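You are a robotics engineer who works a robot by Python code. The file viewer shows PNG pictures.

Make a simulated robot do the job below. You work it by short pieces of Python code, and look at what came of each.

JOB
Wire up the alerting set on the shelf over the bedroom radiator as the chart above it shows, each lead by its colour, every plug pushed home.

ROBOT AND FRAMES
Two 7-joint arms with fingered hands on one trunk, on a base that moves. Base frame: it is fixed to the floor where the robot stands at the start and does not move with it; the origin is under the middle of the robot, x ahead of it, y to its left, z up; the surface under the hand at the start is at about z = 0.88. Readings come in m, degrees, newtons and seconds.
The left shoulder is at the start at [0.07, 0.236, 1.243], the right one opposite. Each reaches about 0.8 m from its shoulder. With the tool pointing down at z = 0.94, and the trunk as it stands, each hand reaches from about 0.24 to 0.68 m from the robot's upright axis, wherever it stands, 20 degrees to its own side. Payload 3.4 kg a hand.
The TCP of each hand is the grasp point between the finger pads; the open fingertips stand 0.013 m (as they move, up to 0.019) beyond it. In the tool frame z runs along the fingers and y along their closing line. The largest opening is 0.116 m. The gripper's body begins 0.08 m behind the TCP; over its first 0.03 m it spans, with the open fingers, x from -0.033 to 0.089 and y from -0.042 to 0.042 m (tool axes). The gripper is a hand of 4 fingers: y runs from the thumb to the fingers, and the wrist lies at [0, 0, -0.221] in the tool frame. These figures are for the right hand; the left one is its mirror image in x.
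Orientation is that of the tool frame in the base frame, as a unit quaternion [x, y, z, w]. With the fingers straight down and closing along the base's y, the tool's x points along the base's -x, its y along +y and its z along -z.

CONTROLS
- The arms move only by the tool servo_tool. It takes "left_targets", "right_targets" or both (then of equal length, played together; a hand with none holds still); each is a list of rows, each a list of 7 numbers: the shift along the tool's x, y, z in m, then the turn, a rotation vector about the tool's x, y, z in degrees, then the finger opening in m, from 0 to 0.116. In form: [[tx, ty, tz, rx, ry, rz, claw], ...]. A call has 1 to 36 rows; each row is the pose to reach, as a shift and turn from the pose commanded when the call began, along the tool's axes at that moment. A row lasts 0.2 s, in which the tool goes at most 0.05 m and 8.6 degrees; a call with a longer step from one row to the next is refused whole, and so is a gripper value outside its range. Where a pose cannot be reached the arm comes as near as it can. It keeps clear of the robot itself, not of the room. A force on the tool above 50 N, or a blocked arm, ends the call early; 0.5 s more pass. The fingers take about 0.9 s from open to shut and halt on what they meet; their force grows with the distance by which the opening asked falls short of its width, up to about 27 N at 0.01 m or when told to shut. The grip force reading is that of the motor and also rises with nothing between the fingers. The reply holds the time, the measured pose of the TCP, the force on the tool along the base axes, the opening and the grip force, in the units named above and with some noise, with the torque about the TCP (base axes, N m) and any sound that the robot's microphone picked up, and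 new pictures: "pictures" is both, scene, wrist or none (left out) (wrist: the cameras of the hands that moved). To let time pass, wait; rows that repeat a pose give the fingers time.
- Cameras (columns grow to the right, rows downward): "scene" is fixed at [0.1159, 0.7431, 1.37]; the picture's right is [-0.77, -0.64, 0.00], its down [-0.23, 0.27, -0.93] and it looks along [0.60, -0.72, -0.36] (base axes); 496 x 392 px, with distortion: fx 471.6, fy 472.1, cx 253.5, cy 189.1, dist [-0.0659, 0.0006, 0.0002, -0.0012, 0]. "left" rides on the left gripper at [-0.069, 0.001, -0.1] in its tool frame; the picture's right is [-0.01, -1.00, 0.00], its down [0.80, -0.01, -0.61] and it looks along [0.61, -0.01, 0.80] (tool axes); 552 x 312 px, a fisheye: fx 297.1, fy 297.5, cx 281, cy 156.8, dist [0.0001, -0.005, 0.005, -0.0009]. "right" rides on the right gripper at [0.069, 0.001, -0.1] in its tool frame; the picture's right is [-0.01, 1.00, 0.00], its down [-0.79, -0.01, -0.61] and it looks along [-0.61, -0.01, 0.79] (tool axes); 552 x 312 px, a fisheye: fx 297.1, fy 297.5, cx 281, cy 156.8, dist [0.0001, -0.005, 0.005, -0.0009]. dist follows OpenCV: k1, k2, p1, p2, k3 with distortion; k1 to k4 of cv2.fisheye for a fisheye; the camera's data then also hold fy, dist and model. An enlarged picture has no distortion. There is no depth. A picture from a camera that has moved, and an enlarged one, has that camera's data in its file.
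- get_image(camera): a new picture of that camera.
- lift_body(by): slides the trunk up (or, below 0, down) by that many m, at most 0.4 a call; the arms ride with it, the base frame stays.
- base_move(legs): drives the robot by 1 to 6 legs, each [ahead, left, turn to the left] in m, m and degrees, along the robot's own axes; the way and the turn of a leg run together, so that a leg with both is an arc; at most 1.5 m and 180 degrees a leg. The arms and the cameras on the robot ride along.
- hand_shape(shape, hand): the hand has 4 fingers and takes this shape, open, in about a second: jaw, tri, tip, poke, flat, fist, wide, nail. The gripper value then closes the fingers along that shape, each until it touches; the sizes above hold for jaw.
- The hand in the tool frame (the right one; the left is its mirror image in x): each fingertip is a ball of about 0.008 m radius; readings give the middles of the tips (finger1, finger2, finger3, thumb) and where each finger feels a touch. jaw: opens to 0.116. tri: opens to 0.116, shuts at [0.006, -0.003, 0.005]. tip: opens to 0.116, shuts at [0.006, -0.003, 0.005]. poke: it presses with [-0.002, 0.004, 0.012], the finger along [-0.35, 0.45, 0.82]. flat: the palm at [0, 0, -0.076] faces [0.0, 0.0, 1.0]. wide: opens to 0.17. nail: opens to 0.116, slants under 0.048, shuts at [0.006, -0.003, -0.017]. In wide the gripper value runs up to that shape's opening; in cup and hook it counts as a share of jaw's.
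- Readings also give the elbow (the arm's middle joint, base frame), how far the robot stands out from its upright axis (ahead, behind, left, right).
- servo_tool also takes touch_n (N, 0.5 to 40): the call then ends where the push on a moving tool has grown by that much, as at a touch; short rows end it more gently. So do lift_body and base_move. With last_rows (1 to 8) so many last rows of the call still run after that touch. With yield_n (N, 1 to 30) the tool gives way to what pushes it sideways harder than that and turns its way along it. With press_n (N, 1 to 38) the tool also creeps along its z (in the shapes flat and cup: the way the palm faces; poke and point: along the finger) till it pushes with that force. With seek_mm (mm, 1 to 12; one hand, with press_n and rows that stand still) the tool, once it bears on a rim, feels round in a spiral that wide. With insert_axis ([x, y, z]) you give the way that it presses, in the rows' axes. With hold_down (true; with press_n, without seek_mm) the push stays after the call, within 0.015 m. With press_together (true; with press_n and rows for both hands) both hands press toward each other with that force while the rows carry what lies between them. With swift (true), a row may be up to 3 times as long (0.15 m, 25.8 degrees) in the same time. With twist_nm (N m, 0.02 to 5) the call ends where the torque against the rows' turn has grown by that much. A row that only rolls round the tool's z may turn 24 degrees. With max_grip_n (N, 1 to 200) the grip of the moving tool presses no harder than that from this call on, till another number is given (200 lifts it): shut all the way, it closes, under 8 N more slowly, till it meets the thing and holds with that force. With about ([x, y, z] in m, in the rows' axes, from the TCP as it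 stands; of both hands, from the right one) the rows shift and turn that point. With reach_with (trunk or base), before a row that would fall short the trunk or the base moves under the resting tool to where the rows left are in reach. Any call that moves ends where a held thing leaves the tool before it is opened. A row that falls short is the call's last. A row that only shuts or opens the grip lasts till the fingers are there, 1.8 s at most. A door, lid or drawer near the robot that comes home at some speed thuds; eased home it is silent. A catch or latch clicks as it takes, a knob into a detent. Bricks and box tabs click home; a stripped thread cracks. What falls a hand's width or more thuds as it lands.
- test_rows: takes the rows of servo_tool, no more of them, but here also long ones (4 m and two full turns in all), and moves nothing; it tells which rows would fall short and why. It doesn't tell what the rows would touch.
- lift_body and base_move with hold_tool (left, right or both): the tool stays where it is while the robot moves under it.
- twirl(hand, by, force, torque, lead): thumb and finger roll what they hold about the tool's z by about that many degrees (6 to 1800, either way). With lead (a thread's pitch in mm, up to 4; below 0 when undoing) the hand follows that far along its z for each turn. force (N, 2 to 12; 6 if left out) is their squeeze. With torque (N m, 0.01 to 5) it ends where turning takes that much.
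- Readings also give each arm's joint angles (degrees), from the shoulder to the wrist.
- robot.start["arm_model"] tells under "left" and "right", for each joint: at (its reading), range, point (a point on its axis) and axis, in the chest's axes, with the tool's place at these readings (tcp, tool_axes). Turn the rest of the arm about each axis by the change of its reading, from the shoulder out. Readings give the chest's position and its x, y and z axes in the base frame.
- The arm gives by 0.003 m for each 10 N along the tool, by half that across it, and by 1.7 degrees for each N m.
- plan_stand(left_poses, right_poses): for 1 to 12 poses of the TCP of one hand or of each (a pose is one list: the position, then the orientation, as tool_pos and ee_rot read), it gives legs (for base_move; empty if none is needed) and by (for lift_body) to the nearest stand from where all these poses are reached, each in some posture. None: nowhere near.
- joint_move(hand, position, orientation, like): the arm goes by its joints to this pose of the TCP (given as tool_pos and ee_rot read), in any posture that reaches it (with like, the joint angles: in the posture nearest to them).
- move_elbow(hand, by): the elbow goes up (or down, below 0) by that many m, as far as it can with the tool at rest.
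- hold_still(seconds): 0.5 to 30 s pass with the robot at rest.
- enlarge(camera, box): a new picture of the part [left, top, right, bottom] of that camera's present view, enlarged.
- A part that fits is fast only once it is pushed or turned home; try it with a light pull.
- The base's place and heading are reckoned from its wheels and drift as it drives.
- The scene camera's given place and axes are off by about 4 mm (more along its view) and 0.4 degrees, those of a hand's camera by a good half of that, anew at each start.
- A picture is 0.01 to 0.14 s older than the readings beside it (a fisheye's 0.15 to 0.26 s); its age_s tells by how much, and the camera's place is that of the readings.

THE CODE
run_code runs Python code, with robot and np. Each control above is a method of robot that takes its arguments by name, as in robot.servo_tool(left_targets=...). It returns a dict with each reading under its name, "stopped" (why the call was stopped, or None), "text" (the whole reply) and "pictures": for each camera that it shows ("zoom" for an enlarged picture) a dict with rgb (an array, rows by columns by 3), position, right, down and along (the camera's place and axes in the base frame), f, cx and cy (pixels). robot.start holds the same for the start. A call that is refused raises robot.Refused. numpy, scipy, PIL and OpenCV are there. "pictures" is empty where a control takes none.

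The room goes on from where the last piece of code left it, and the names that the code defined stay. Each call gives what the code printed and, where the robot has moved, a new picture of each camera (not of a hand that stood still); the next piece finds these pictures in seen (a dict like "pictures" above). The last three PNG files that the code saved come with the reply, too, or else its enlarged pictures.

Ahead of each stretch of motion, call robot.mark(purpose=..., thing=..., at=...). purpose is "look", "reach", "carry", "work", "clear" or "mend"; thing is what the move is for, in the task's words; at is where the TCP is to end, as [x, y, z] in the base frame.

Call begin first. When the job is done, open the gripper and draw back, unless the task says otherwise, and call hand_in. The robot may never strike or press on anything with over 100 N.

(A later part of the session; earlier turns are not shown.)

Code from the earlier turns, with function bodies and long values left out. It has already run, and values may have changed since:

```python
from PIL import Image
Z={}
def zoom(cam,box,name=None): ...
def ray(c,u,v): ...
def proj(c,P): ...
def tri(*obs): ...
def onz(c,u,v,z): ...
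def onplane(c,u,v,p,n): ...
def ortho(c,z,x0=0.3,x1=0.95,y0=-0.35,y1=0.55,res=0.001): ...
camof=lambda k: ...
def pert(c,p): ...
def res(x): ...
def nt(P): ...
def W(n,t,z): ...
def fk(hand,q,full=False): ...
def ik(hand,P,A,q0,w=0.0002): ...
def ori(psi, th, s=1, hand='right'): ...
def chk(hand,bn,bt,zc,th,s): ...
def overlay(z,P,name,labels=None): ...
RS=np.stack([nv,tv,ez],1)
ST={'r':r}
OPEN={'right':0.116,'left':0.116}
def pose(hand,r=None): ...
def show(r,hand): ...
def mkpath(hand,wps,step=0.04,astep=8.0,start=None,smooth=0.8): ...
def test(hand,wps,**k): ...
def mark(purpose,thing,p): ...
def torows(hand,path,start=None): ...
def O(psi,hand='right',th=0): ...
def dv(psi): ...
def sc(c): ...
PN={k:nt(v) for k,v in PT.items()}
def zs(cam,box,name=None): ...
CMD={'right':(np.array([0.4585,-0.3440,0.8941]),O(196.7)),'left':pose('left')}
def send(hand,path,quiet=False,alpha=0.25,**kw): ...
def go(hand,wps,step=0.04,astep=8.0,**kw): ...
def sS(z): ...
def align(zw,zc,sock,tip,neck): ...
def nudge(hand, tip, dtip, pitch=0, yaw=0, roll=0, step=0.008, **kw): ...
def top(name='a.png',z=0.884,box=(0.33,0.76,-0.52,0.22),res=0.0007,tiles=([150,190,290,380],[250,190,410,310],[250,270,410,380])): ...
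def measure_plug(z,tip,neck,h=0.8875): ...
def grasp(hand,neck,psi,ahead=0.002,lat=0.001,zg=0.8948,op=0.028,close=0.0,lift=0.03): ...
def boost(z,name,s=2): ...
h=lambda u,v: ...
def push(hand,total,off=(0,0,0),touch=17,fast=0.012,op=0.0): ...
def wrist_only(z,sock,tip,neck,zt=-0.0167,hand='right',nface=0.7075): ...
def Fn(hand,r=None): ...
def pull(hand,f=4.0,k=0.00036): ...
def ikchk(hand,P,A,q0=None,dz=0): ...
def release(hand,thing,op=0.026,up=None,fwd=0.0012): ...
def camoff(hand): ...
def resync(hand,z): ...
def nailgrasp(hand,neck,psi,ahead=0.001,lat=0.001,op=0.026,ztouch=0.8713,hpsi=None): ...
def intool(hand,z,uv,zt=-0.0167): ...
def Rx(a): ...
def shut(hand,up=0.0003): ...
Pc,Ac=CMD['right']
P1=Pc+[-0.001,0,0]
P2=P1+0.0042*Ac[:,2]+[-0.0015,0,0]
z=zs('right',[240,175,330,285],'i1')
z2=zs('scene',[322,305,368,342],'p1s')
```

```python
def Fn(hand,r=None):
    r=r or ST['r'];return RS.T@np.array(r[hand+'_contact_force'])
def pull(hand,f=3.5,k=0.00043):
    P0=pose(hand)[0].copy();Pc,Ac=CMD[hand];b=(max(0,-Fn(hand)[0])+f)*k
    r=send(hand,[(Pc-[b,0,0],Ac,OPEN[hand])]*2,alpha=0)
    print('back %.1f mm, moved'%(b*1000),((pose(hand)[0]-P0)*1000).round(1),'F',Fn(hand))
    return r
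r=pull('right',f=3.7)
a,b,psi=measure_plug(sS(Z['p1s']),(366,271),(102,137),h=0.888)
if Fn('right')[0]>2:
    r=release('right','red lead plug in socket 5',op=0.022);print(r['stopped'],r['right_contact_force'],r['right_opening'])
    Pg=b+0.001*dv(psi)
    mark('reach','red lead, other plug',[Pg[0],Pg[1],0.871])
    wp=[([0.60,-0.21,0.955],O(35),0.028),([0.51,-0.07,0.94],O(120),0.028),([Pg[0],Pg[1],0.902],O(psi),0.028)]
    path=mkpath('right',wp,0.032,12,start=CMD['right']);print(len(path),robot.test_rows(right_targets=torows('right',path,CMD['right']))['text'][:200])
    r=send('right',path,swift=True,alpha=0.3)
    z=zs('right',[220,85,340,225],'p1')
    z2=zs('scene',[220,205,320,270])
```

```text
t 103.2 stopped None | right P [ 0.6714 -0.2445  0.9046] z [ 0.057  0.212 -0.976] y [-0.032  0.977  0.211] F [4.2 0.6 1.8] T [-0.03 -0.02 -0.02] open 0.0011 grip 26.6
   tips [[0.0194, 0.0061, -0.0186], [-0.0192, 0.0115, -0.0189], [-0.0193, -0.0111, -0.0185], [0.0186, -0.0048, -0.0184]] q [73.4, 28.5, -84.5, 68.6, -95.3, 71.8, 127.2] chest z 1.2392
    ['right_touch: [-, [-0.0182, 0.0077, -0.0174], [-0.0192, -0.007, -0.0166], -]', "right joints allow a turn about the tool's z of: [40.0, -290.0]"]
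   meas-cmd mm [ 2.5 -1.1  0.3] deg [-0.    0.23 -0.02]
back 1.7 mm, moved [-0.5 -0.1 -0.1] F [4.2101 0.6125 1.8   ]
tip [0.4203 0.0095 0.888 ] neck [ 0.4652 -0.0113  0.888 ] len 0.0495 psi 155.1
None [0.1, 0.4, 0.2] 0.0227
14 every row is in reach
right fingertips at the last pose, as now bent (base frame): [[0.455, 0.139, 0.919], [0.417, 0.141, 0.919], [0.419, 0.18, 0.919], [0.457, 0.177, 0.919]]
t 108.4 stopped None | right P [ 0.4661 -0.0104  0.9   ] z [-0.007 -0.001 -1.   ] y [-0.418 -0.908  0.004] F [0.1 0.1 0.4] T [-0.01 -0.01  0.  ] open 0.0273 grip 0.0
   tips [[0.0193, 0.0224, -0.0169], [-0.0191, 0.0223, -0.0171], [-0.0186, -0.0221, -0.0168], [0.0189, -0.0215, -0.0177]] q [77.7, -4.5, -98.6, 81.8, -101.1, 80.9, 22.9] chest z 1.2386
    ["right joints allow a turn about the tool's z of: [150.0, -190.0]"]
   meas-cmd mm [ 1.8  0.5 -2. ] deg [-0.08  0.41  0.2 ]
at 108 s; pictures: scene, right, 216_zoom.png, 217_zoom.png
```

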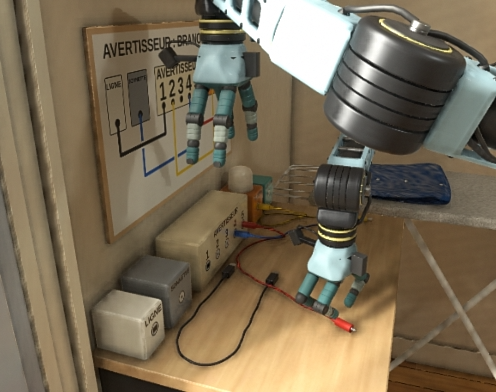

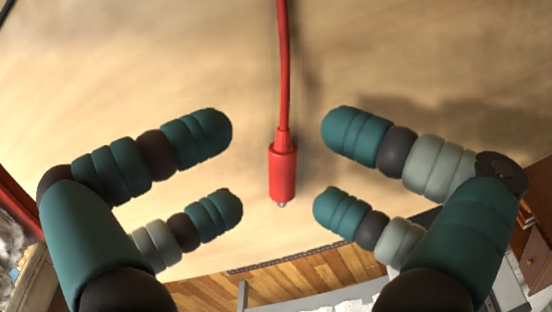

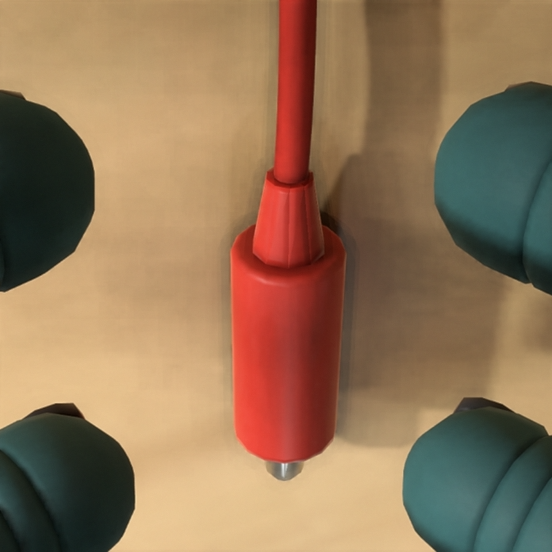

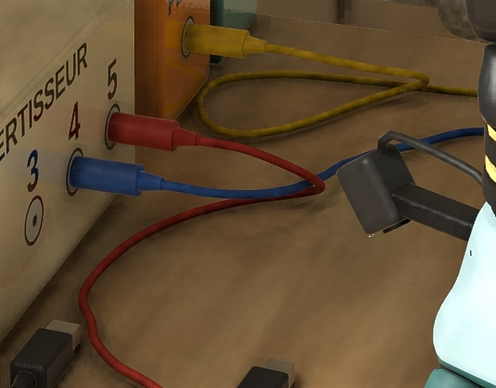

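```python
def shut(hand,up=0.0,g=11):
    Pc,Ac=CMD[hand];return send(hand,[(Pc+[0,0,up],Ac,0.0),(Pc+[0,0,up],Ac,0.0)],max_grip_n=g,alpha=0.3)
z=resync('right',Z['p1'])
a,b,psi=measure_plug(z,(284,473),(290,180),h=0.888)
r=nailgrasp('right',b,psi,ahead=0.0,lat=0.0005,op=0.024)
if r['stopped'] and abs(pose('right')[0][2]-0.8713)<0.003:
    r=shut('right')
z=zs('right',[190,70,370,260],'p3')
```

```text
tip [0.4183 0.0121 0.888 ] neck [ 0.4632 -0.0098  0.888 ] len 0.0499 psi 154.0
t 111.6 stopped stopped in row 14 (right hand): the force on the tool changed by as much as was asked; the commanded pose now lies on the row's line, as far along as the tool got | right P [ 0.462  -0.0106  0.8722] z [-0.001  0.003 -1.   ] y [-0.437 -0.9   -0.002] F [ 0.3 -0.3  1.8] T [-0.04  0.01  0.02] open 0.024 grip 0.1
   tips [[0.0186, 0.02, -0.0171], [-0.0194, 0.0202, -0.0173], [-0.0188, -0.0192, -0.017], [0.0193, -0.0204, -0.0187]] q [75.0, -4.9, -101.2, 80.4, -103.6, 77.9, 24.2] chest z 1.2385
    ['right_touch: [-, [-0.0182, 0.0174, -0.0077], -, -]', "right joints allow a turn about the tool's z of: [150.0, -190.0]", "stopped in row 14 (right hand): the force on the tool changed by as much as was asked; the commanded pose now lies on the row's line, as far along as the tool got"]
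   meas-cmd mm [-0.9 -0.3  6.9] deg [0.15 0.06 0.15]
t 113.3 stopped None | right P [ 0.4619 -0.0115  0.8713] z [-0.001  0.003 -1.   ] y [-0.437 -0.9   -0.002] F [ 0.3 -0.2  0. ] T [0.02 0.   0.01] open 0.0009 grip 11.0
   tips [[0.0194, 0.0068, -0.0173], [-0.0191, 0.0118, -0.0179], [-0.0189, -0.0125, -0.0176], [0.019, -0.0053, -0.0173]] q [75.0, -4.8, -101.3, 80.6, -103.7, 77.9, 24.3] chest z 1.2385
    ['left_mean force: [0.32, 0.05, -0.07]', 'right_mean force: [-0.09, -0.14, 1.74]', 'right_touch: [-, [-0.0195, 0.0074, -0.0174], [-0.0191, -0.0062, -0.0173], -]', "right joints allow a turn about the tool's z of: [150.0, -190.0]"]
   meas-cmd mm [-0.1 -0.9 -0.9] deg [0.09 0.04 0.09]
at 113 s; pictures: scene, right, 221_zoom.png
```

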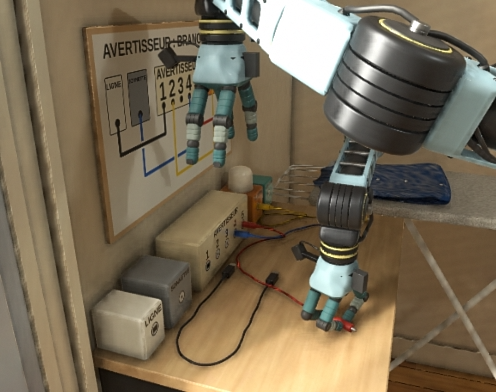

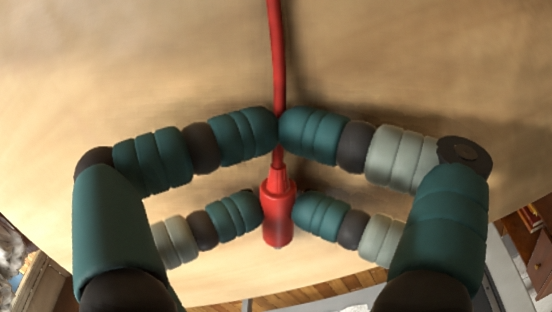

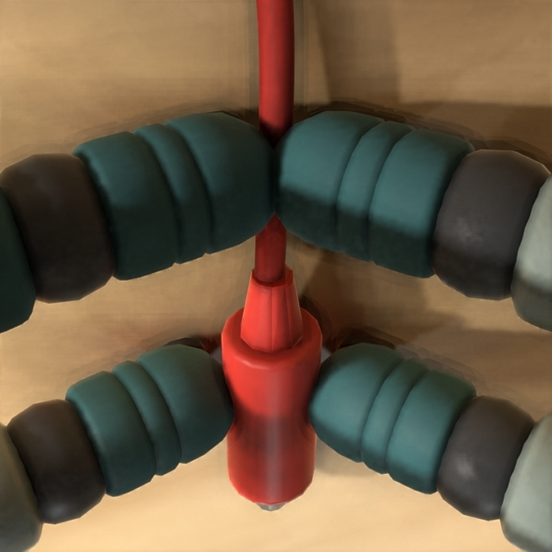

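```python
tt=intool('right',Z['p3'],(269,505));nn=intool('right',Z['p3'],(270,277));print(tt,nn,np.linalg.norm(tt-nn))
yaw_in=np.degrees(np.arctan2((tt-nn)[1],-(tt-nn)[0]));print(yaw_in)
Af=Rx(12)@O(-yaw_in);Pf=np.array([0.7075-0.011,-0.4478,0.922])-Af@tt
Pc,Ac=CMD['right']
wp=[(Pc+[0,0,0.016],Ac,0.0),([0.455,-0.06,0.94],O(135),0.0),([0.46,-0.2,0.99],O(92),0.0),([0.515,-0.36,0.985],Rx(5)@O(45),0.0),([0.59,-0.435,0.935],Rx(12)@O(10),0.0),(Pf+[-0.018,0,0.003],Af,0.0),(Pf,Af,0.0)]
path=mkpath('right',wp,0.024,7.5,start=CMD['right']);print(len(path),Pf,robot.test_rows(right_targets=torows('right',path,CMD['right']))['text'][:200])
mark('carry','red lead plug to VIBREUR',Pf)
r=send('right',path,alpha=0.3)
z=zs('right',[225,150,345,290],'i1')
z2=zs('scene',[256,180,298,212],'i1s');boost(z2,'a.png');Image.fromarray(z['rgb']).save('b.png')
```

```text
[-0.0482 -0.0018 -0.0167] [ 0.0016 -0.0008 -0.0167] 0.049855335248519074
-1.1054164428967983
26 [ 0.6482 -0.4435  0.9058] every row is in reach
right fingertips at the last pose, as now bent (base frame): [[0.745, -0.183, 0.924], [0.779, -0.164, 0.926], [0.788, -0.186, 0.922], [0.75, -0.195, 0.923]]
t 119.9 stopped None | right P [ 0.6486 -0.4437  0.9054] z [ 0.001  0.208 -0.978] y [-0.017  0.978  0.208] F [ 0.1 -0.5  0.1] T [-0.02 -0.03 -0.04] open 0.0006 grip 11.2
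   tips [[0.0194, 0.0073, -0.0178], [-0.0191, 0.0118, -0.0179], [-0.0189, -0.0125, -0.0176], [0.0186, -0.005, -0.018]] q [73.5, 49.9, -85.0, 66.7, -85.0, 75.4, 103.5] chest z 1.2408
    ['right_touch: [-, [-0.0182, 0.0069, -0.0162], [-0.0192, -0.0064, -0.0181], -]', "right joints allow a turn about the tool's z of: [70.0, -270.0]"]
   meas-cmd mm [ 0.4 -0.2 -0.4] deg [ 0.   -0.02 -0.15]
at 120 s; pictures: scene, right, a.png, b.png
```

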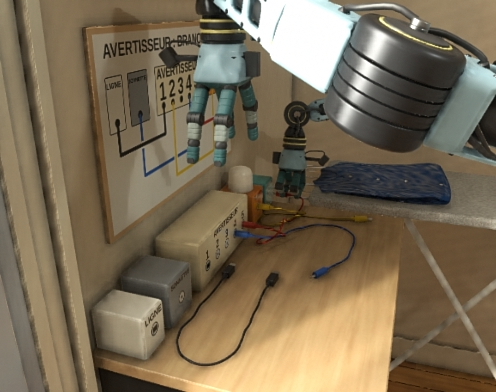

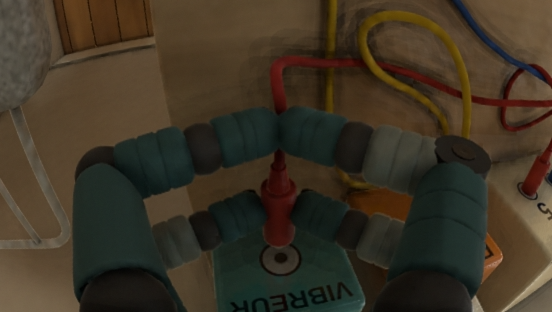

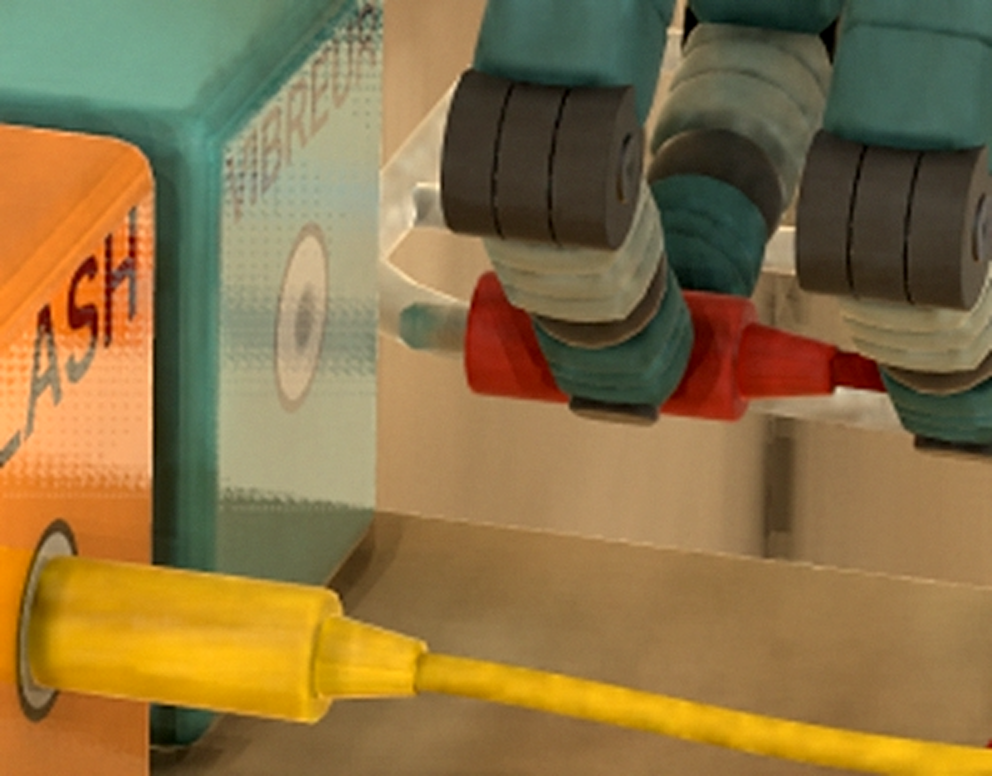

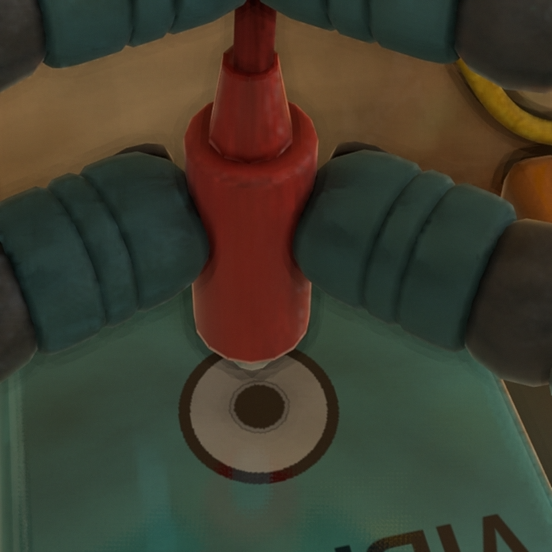

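```python
S_,T_,N_=align(Z['i1'],Z['i1s'],((259,406),h(304,318)),((251,362),h(398,324)),((251,62),h(835,368)))
z3=zs('right',[330,0,552,200]);z4=zs('scene',[232,185,342,270]);boost(z3,'a.png');boost(z4,'b.png')
```

```text
sock [ 0.7069 -0.4471  0.9224] [1.6, 1.6] 
tip [ 0.6966 -0.4483  0.9226] [1.7, 1.7] 
neck [ 0.6474 -0.4486  0.923 ] [1.6, 1.6] 
len 0.0492 yaw 0.3 pitch -0.6 sock-tip mm [10.4  1.2 -0.2]
at 120 s; pictures: a.png, b.png
```

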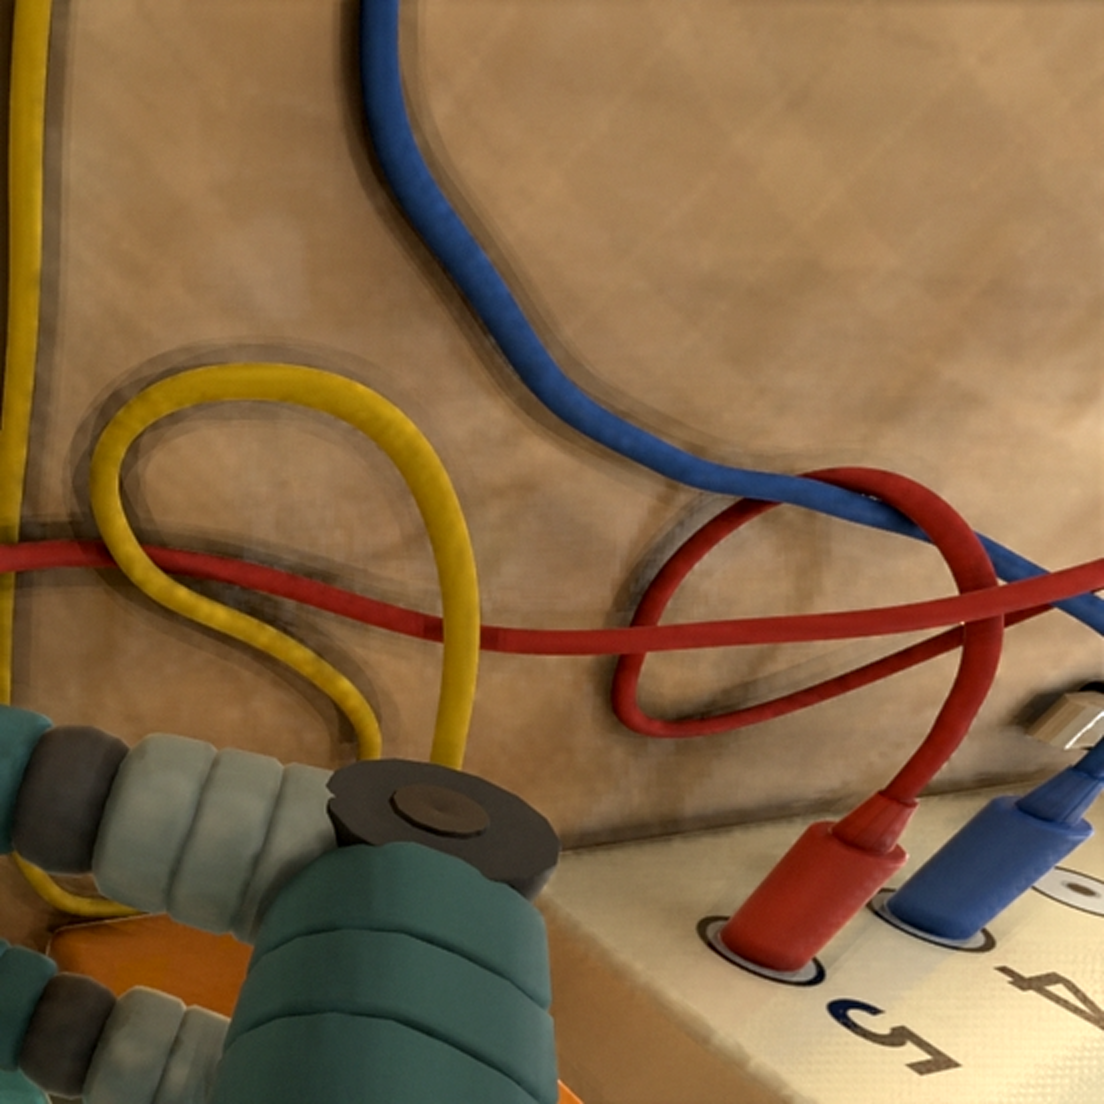

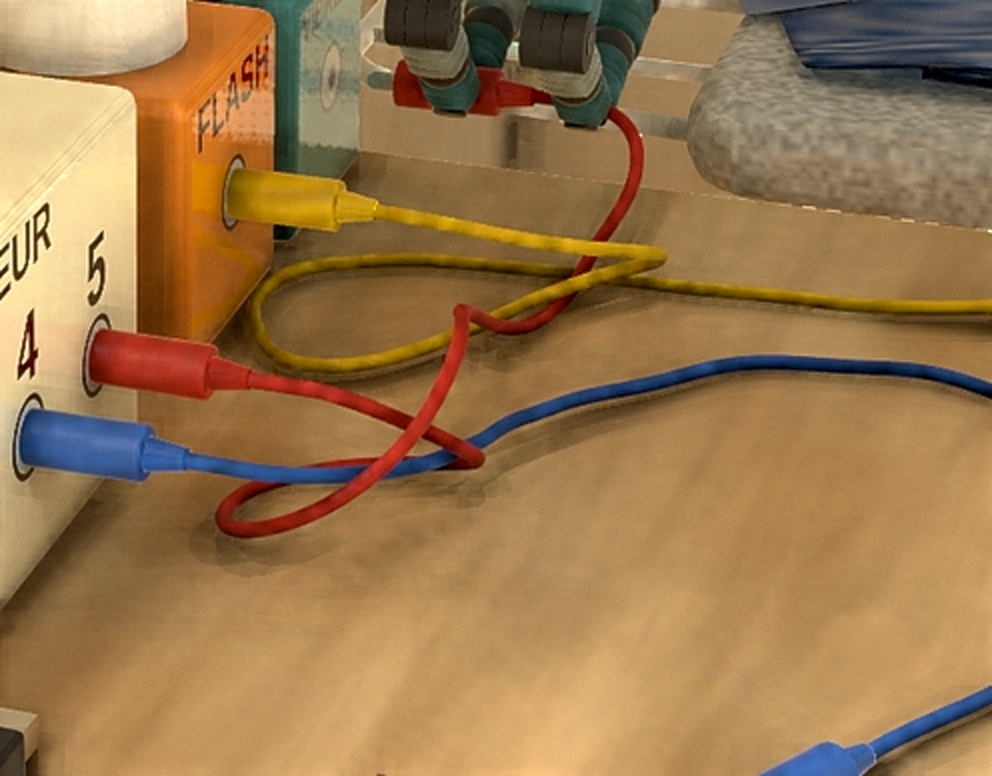

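```python
def start_pin(hand,d,depth,touch=5):
    P0=pose(hand)[0].copy();Pc,Ac=CMD[hand];off=np.array([0,d[1],d[2]]);path=[];x=0
    while x<d[0]+depth-1e-6:
        x=min(d[0]+depth,x+(0.003 if x<d[0]-0.004 else 0.0015));path.append((Pc+off+[x,0,0],Ac,0.0))
    r=send(hand,path,touch_n=touch,alpha=0);adv=pose(hand)[0]-P0;print('advance mm',(adv*1000).round(1));return adv[0]-d[0]
mark('work','red lead plug into VIBREUR',[0.669,-0.4425,0.905])
dep=start_pin('right',S_-T_,0.0065)
z=zs('right',[240,185,330,295],'i1')
z2=zs('scene',[256,180,298,212],'i1s');boost(z2,'a.png');Image.fromarray(z['rgb']).save('b.png')
```

```text
t 121.9 stopped None | right P [ 0.6633 -0.4431  0.9058] z [-0.003  0.209 -0.978] y [-0.016  0.978  0.209] F [-5.6 -0.2 -0.5] T [ 0.02 -0.04  0.  ] open 0.0006 grip 10.8
   tips [[0.0194, 0.0073, -0.0178], [-0.0191, 0.0118, -0.0179], [-0.0189, -0.0125, -0.0176], [0.0186, -0.005, -0.018]] q [74.0, 46.0, -84.7, 60.2, -84.7, 76.3, 100.9] chest z 1.2414
    ['right_touch: [-, [-0.0187, 0.0067, -0.0165], [-0.0188, -0.0069, -0.0168], -]', "right joints allow a turn about the tool's z of: [70.0, -270.0]"]
   meas-cmd mm [-2.  -0.7  0.3] deg [ 0.04  0.21 -0.08]
advance mm [14.6  0.6  0.4]
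at 122 s; pictures: scene, right, a.png, b.png
```

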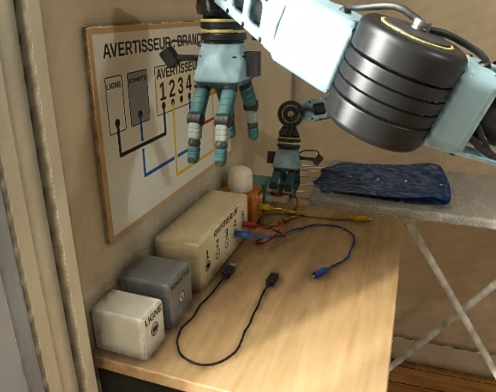

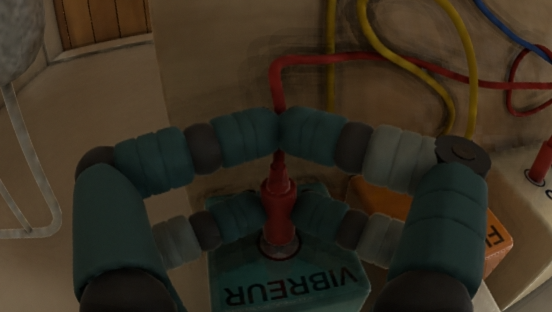

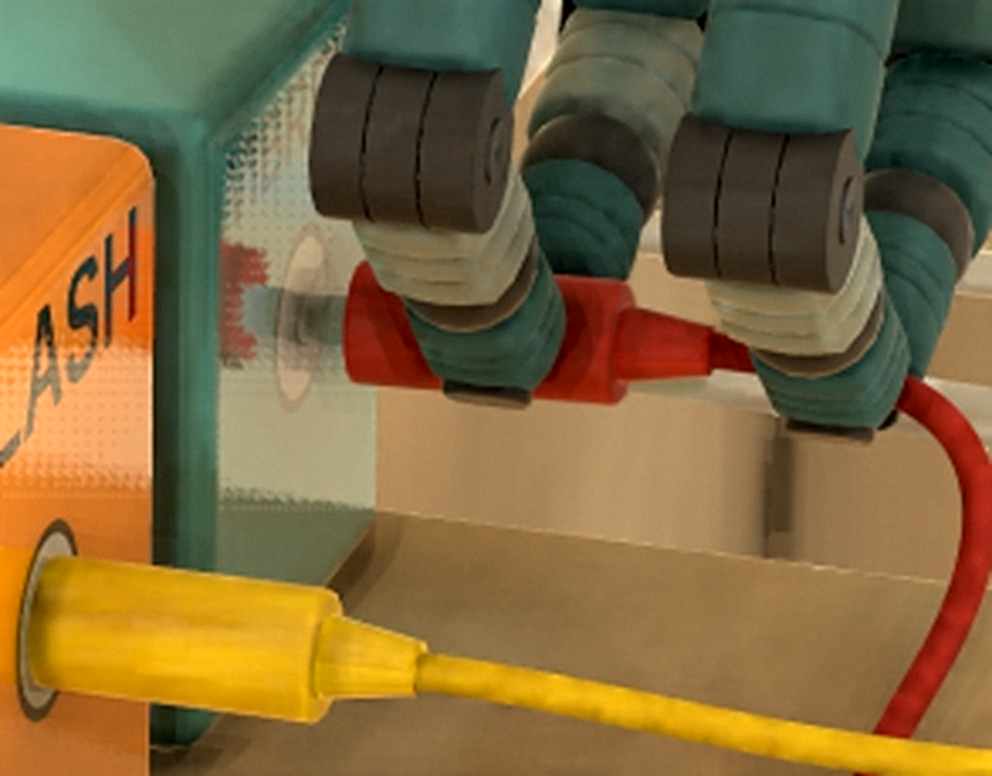

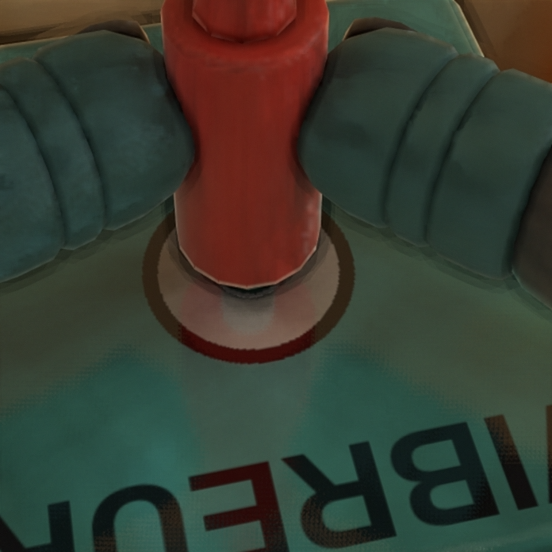

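```python
def home(hand,total,touch=17,g=24):
    P0=pose(hand)[0].copy();Pc,Ac=CMD[hand];n=int(np.ceil(total/0.0013))
    path=[(Pc+[total*i/n,0,0],Ac,0.0) for i in range(1,n+1)]
    r=send(hand,path,touch_n=touch,max_grip_n=g,alpha=0);print('advance mm',((pose(hand)[0]-P0)*1000).round(1));return r
r=home('right',0.012)
z=zs('right',[240,185,330,295],'i1')
if 'snap' in r['text'] or 'click' in r['text']:
    r=pull('right')
zb=zs('right',[240,185,330,295])
Image.fromarray(np.hstack([z['rgb'],zb['rgb']])).save('b.png')
z2=zs('scene',[256,180,298,212],'i1s');boost(z2,'a.png')
```

```text
t 124.6 stopped None | right P [ 0.6722 -0.4449  0.9075] z [ 0.001  0.206 -0.979] y [-0.017  0.978  0.206] F [-16.9   1.3   1.3] T [-0.02 -0.3  -0.02] open 0.0 grip 4.8
   tips [[0.0188, 0.006, -0.0173], [-0.0181, 0.0106, -0.0195], [-0.0179, -0.0105, -0.0192], [0.0186, -0.005, -0.018]] q [74.3, 42.9, -84.5, 54.9, -84.5, 76.7, 98.5] chest z 1.2413
    ['right_touch: [-, [-0.0187, 0.0063, -0.0163], [-0.0193, -0.0058, -0.0163], -]', "right joints allow a turn about the tool's z of: [70.0, -270.0]", 'heard: snap']
   meas-cmd mm [-5.  -2.4  2. ] deg [-0.11  0.   -0.1 ]
advance mm [ 9.  -1.8  1.7]
t 125.8 stopped None | right P [ 0.6702 -0.4432  0.9072] z [ 0.003  0.208 -0.978] y [-0.015  0.978  0.208] F [3.1 1.  2.1] T [-0.01 -0.04 -0.01] open 0.0 grip 5.3
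   tips [[0.0189, 0.0068, -0.0166], [-0.0193, 0.0109, -0.0183], [-0.0196, -0.0102, -0.0176], [0.0191, -0.0059, -0.0174]] q [74.3, 44.9, -84.5, 58.4, -84.7, 76.5, 100.1] chest z 1.2413
    ['right_touch: [-, [-0.0183, 0.0065, -0.015], [-0.0188, -0.0063, -0.0164], -]', "right joints allow a turn about the tool's z of: [70.0, -270.0]"]
   meas-cmd mm [ 1.7 -0.8  1.7] deg [-0.02 -0.12 -0.23]
back 8.8 mm, moved [-2.   1.7 -0.3] F [3.0557 0.9553 2.1   ]
at 126 s; pictures: scene, right, b.png, a.png
```

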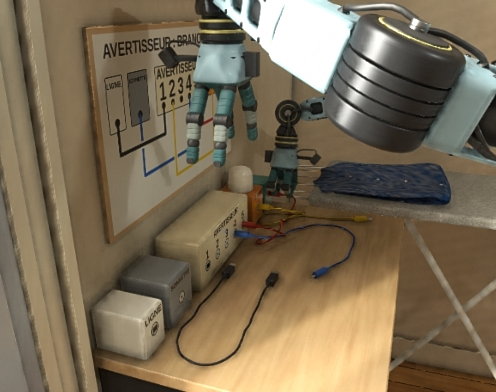

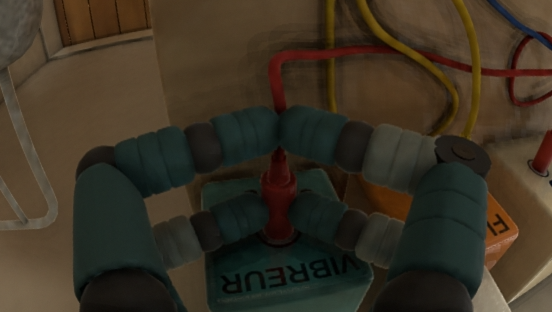

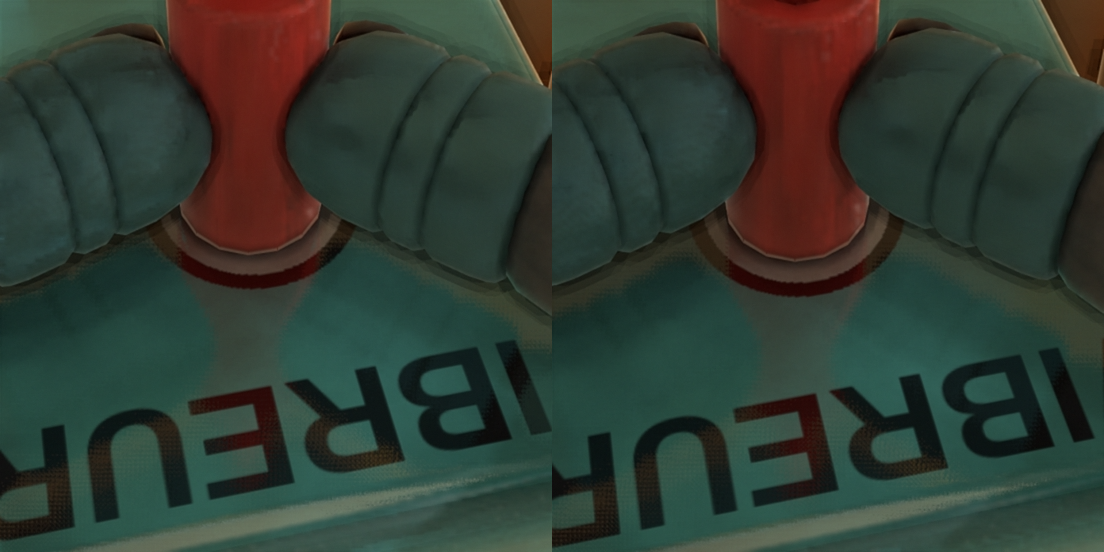

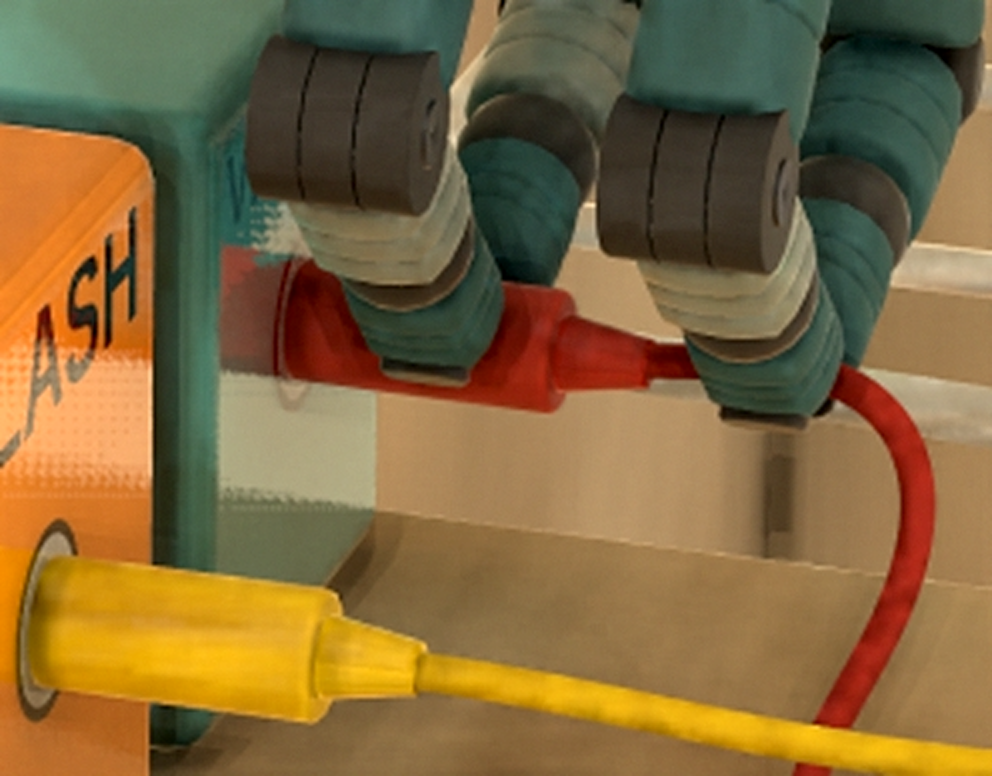

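```python
r=release('right','red lead plug in VIBREUR',op=0.024);print(r['stopped'],r['right_contact_force'],r['right_opening'])
z=zs('scene',[212,255,290,297],'kS');boost(z,'a.png')
z=zs('left',[365,15,420,65],'kL');boost(z,'b.png')
top('c.png')
```

```text
None [0.2, -0.6, 0.4] 0.0246
at 128 s; pictures: scene, right, a.png, b.png, c.png
```

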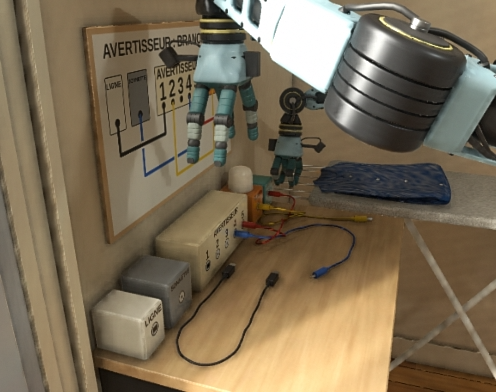

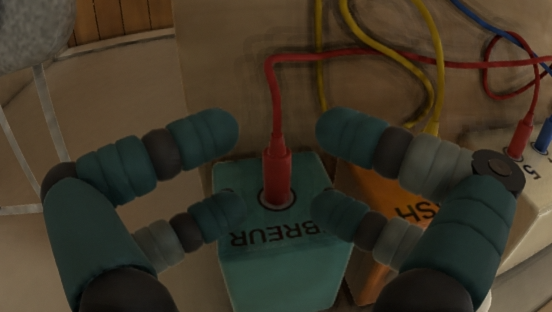

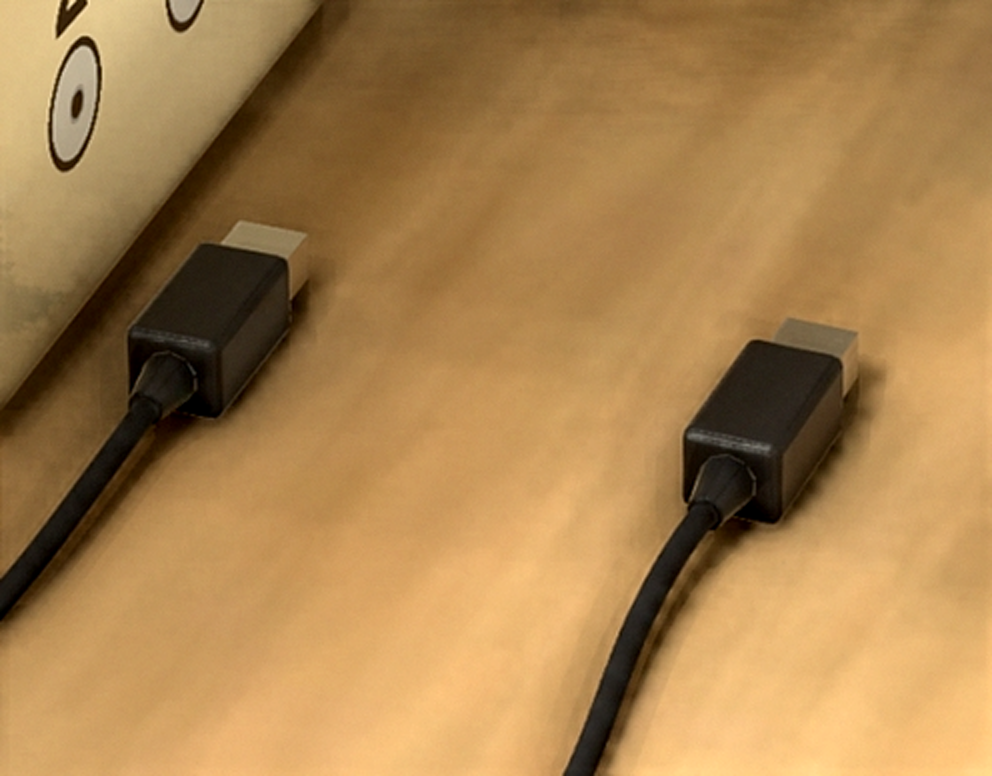

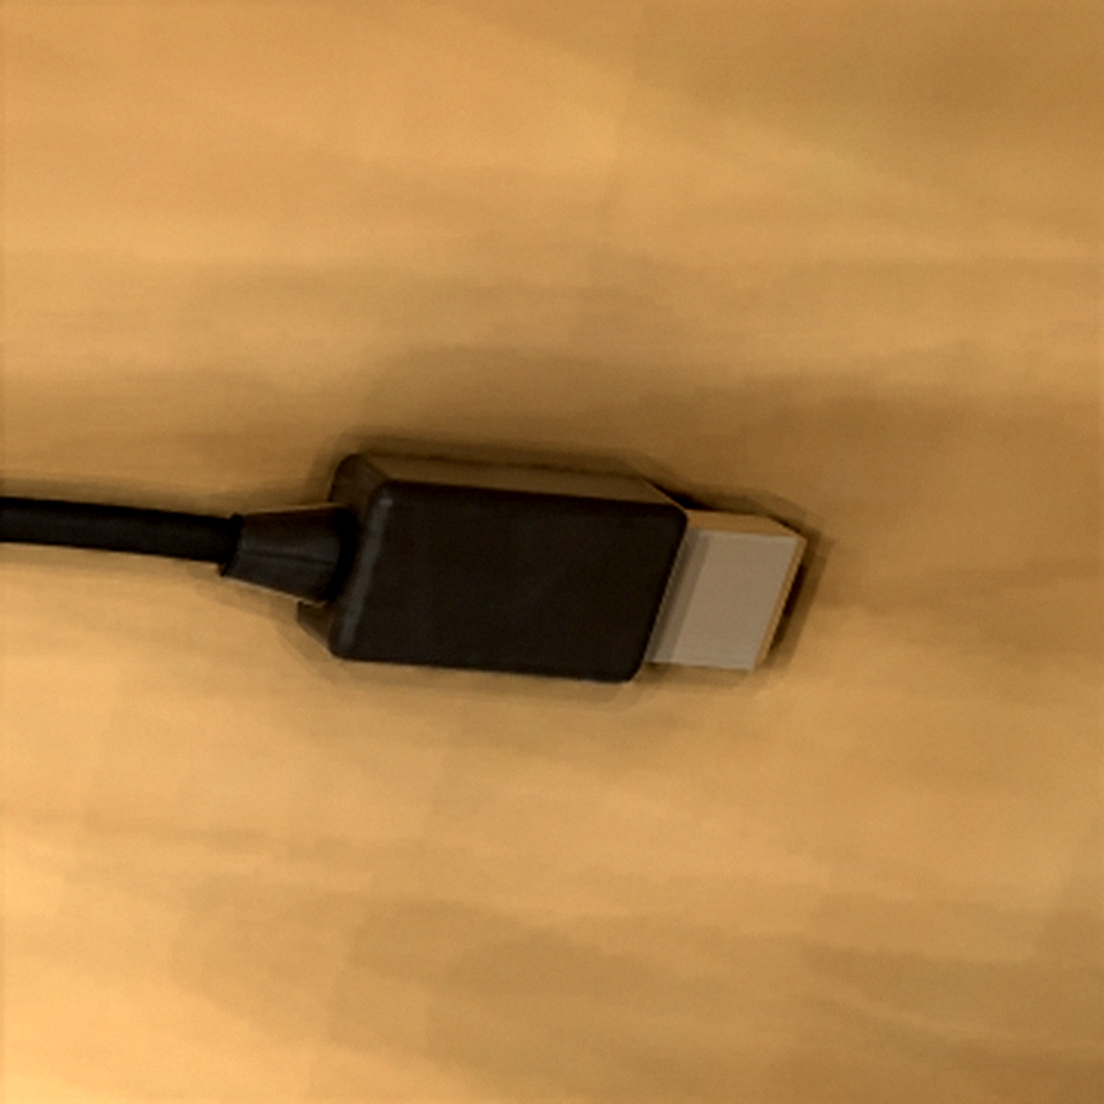

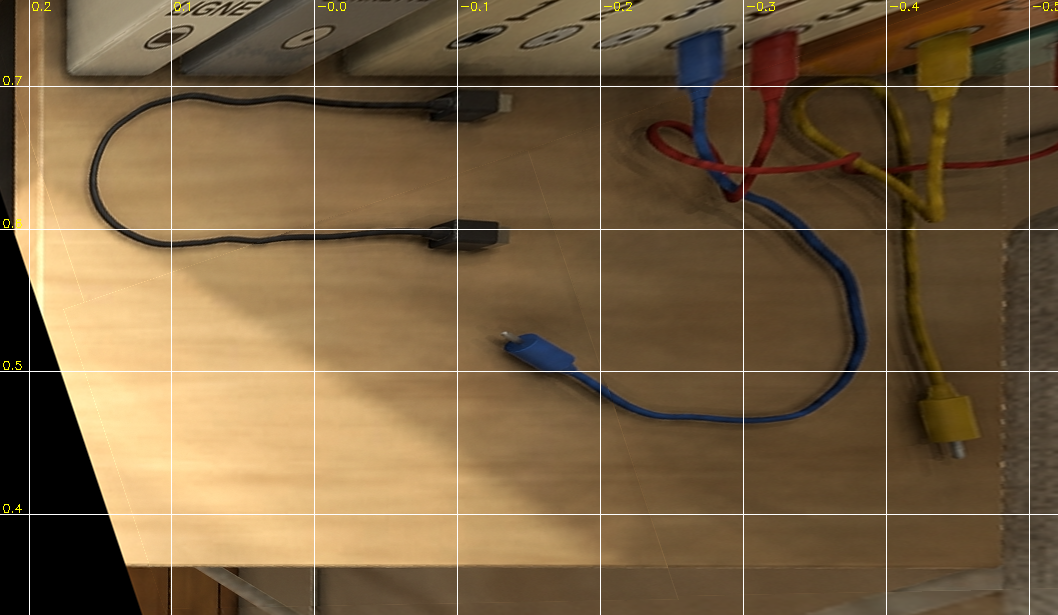

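```python
kS=sS(Z['kS']);kL=Z['kL']
C=[tri((kL,*h(*a)),(kS,*h(*b))) for a,b in(((383,482),(686,432)),((335,655),(778,449)),((686,508),(751,341)),((632,680),(841,359)),((230,543),(704,514)))]
for c in C:print(c)
C=np.array([c[0] for c in C]);rear=(C[0]+C[1])/2;front=(C[2]+C[3])/2;d=front-rear;psiK=np.degrees(np.arctan2(d[1],d[0]));print(rear,front,np.linalg.norm(d),psiK)
CMD['left']=pose('left')
PgK=rear-0.009*dv(psiK);PgK[2]=0.93
def both(pl,pr,**kw):
    n=max(len(pl),len(pr));pl=pl+[pl[-1]]*(n-len(pl));pr=pr+[pr[-1]]*(n-len(pr))
    rl=torows('left',pl,CMD['left']);rr=torows('right',pr,CMD['right'])
    t=robot.test_rows(left_targets=rl,right_targets=rr)['text'];print(n,t[:300])
    if 'every row is in reach' not in t:return None
    r=robot.servo_tool(left_targets=rl,right_targets=rr,**kw);ST['r']=r
    for hd,p in(('left',pl),('right',pr)):
        Pm,Am=pose(hd);OPEN[hd]=p[-1][2];CMD[hd]=(Pm,Am) if r['stopped'] else (p[-1][0]+0.4*(Pm-p[-1][0]),p[-1][1]);show(r,hd);print('  meas-cmd',((Pm-p[-1][0])*1000).round(1))
    return r
pl=mkpath('left',[([0.595,0.01,1.08],O(225,'left'),0.07),([PgK[0],PgK[1]+0.008,0.975],O(psiK,'left'),0.034),(PgK,O(psiK,'left'),0.03)],0.026,8,start=CMD['left'])
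psiY=198;PgY=PN['yB_neck']+0.0*dv(psiY);PgY[2]=0.902
pr=mkpath('right',[([0.60,-0.43,0.965],O(35),0.028),([0.53,-0.425,0.95],O(130),0.028),(PgY,O(psiY),0.028)],0.03,13,start=CMD['right'])
print(len(pl),len(pr))
mark('reach','black lead plug (left hand), yellow lead plug (right hand)',[PgK[0],PgK[1],0.894])
r=both(pl,pr,swift=True)
z=zs('left',[220,70,340,205],'p1')
zy=zs('right',[220,85,340,225],'py')
```

```text
(array([ 0.6006, -0.0798,  0.8965]), [0.3, 0.3])
(array([ 0.586 , -0.0787,  0.8972]), [0.2, 0.2])
(array([ 0.5988, -0.1078,  0.8964]), [0.2, 0.2])
(array([ 0.5842, -0.1068,  0.8968]), [0.0, 0.0])
(array([ 0.5942, -0.069 ,  0.8904]), [0.0, 0.0])
[ 0.5933 -0.0793  0.8968] [ 0.5915 -0.1073  0.8966] 0.028060607986629384 -93.7272931358374
14 17
17 every row is in reach
left fingertips at the last pose, as now bent (base frame): [[0.509, 0.15, 0.925], [0.521, 0.113, 0.925], [0.646, 0.153, 0.926], [0.635, 0.19, 0.926]]
right fingertips at the last pose, as now bent (base frame): [[0.638, -0.226, 0.921], [0.608, -0.25, 0.921], [0.582, -0.218, 0.
t 132.3 stopped None | left P [ 0.5932 -0.0687  0.9302] z [ 0.001  0.003 -1.   ] y [-0.998  0.068 -0.   ] F [-0.1  0.7 -0.2] T [-0.   -0.01  0.  ] open 0.0289 grip 0.0
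   tips [[-0.0189, 0.0236, 0.0052], [0.0188, 0.0229, 0.0055], [0.0193, -0.0231, 0.005], [-0.0188, -0.0229, 0.0048]] q [88.4, 19.6, -102.7, 81.8, -89.7, 76.7, 58.6] chest z 1.237
    ["left joints allow a turn about the tool's z of: [230.0, -110.0]", "right joints allow a turn about the tool's z of: [230.0, -110.0]"]
  meas-cmd [-0.7  1.6  0.2]
t 132.3 stopped None | right P [ 0.487  -0.4277  0.9031] z [ 0.002  0.002 -1.   ] y [ 0.307 -0.952 -0.001] F [ 0.1 -0.1  0.3] T [ 0.03 -0.01  0.02] open 0.0277 grip 0.1
   tips [[0.0187, 0.0218, -0.0185], [-0.0187, 0.0219, -0.0175], [-0.0189, -0.0207, -0.0173], [0.0192, -0.0218, -0.0167]] q [79.3, 74.7, -99.0, 118.1, -102.3, 74.3, -62.4] chest z 1.237
    ["left joints allow a turn about the tool's z of: [230.0, -110.0]", "right joints allow a turn about the tool's z of: [230.0, -110.0]"]
  meas-cmd [-2.2  0.6  1.1]
at 132 s; pictures: scene, right, left, 250_zoom.png, 251_zoom.png
```

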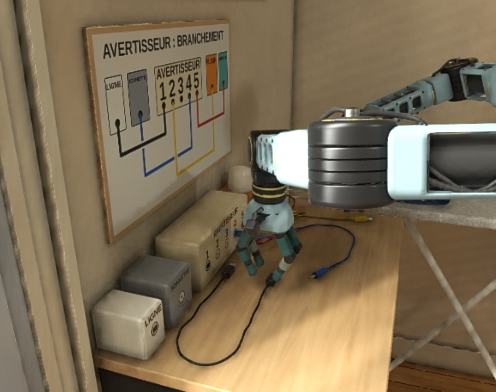

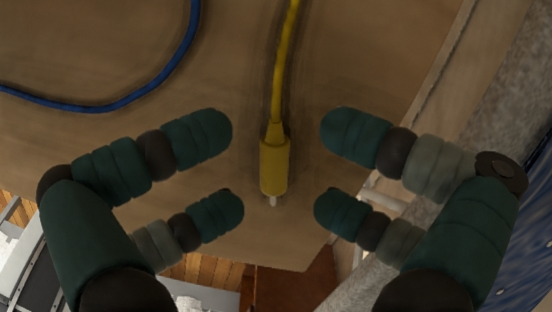

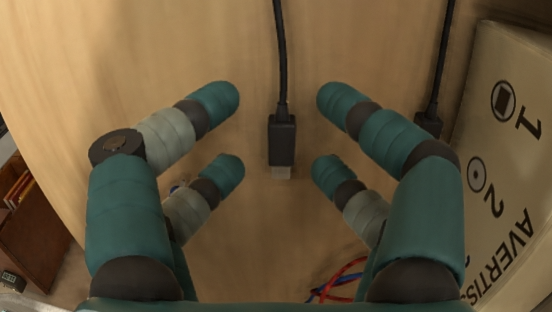

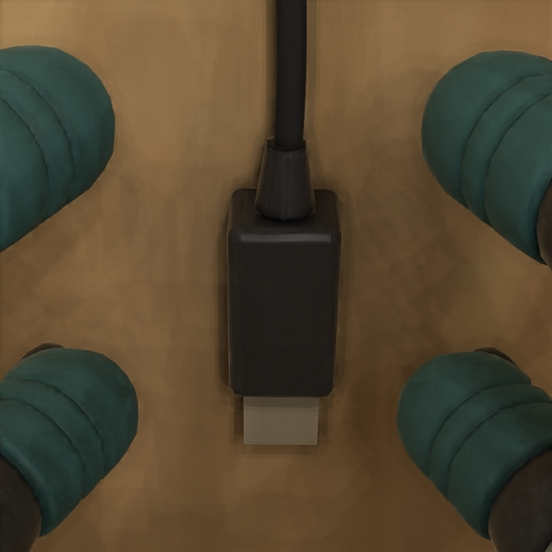

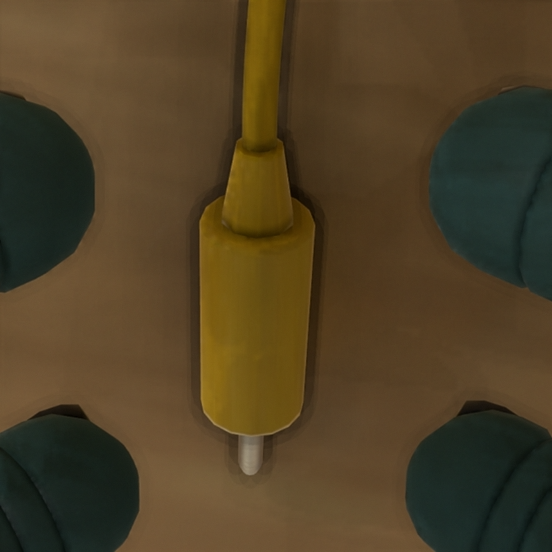

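```python
zk=zs('left',[478,70,530,132],'sk1')
z=resync('left',Z['p1'])
P,A=CMD['left'][0],pose('left')[1]
tips=np.array([P+A@np.array(t) for t in ([-0.019,0,0.005],[0.019,0,0.005])]);print(proj(z,tips))
a,b,psi=measure_plug(z,(281,395),(284,233),h=0.8947)
print(onz(z,287,146,0.8878), [onz(z,*u,0.892) for u in((244,444),(318,444))],[onz(z,*u,0.8947) for u in((228,236),(340,236))])
```

```text
[[287.0989 110.0971]
 [282.0539 410.6469]]
tip [ 0.5909 -0.1097  0.8947] neck [ 0.5929 -0.0818  0.8947] len 0.0280 psi -94.0
[ 0.5938 -0.0724  0.8878] [array([ 0.5844, -0.1215,  0.892 ]), array([ 0.596 , -0.1221,  0.892 ])] [array([ 0.5853, -0.0818,  0.8947]), array([ 0.6004, -0.0826,  0.8947])]
at 132 s; pictures: 253_zoom.png
```

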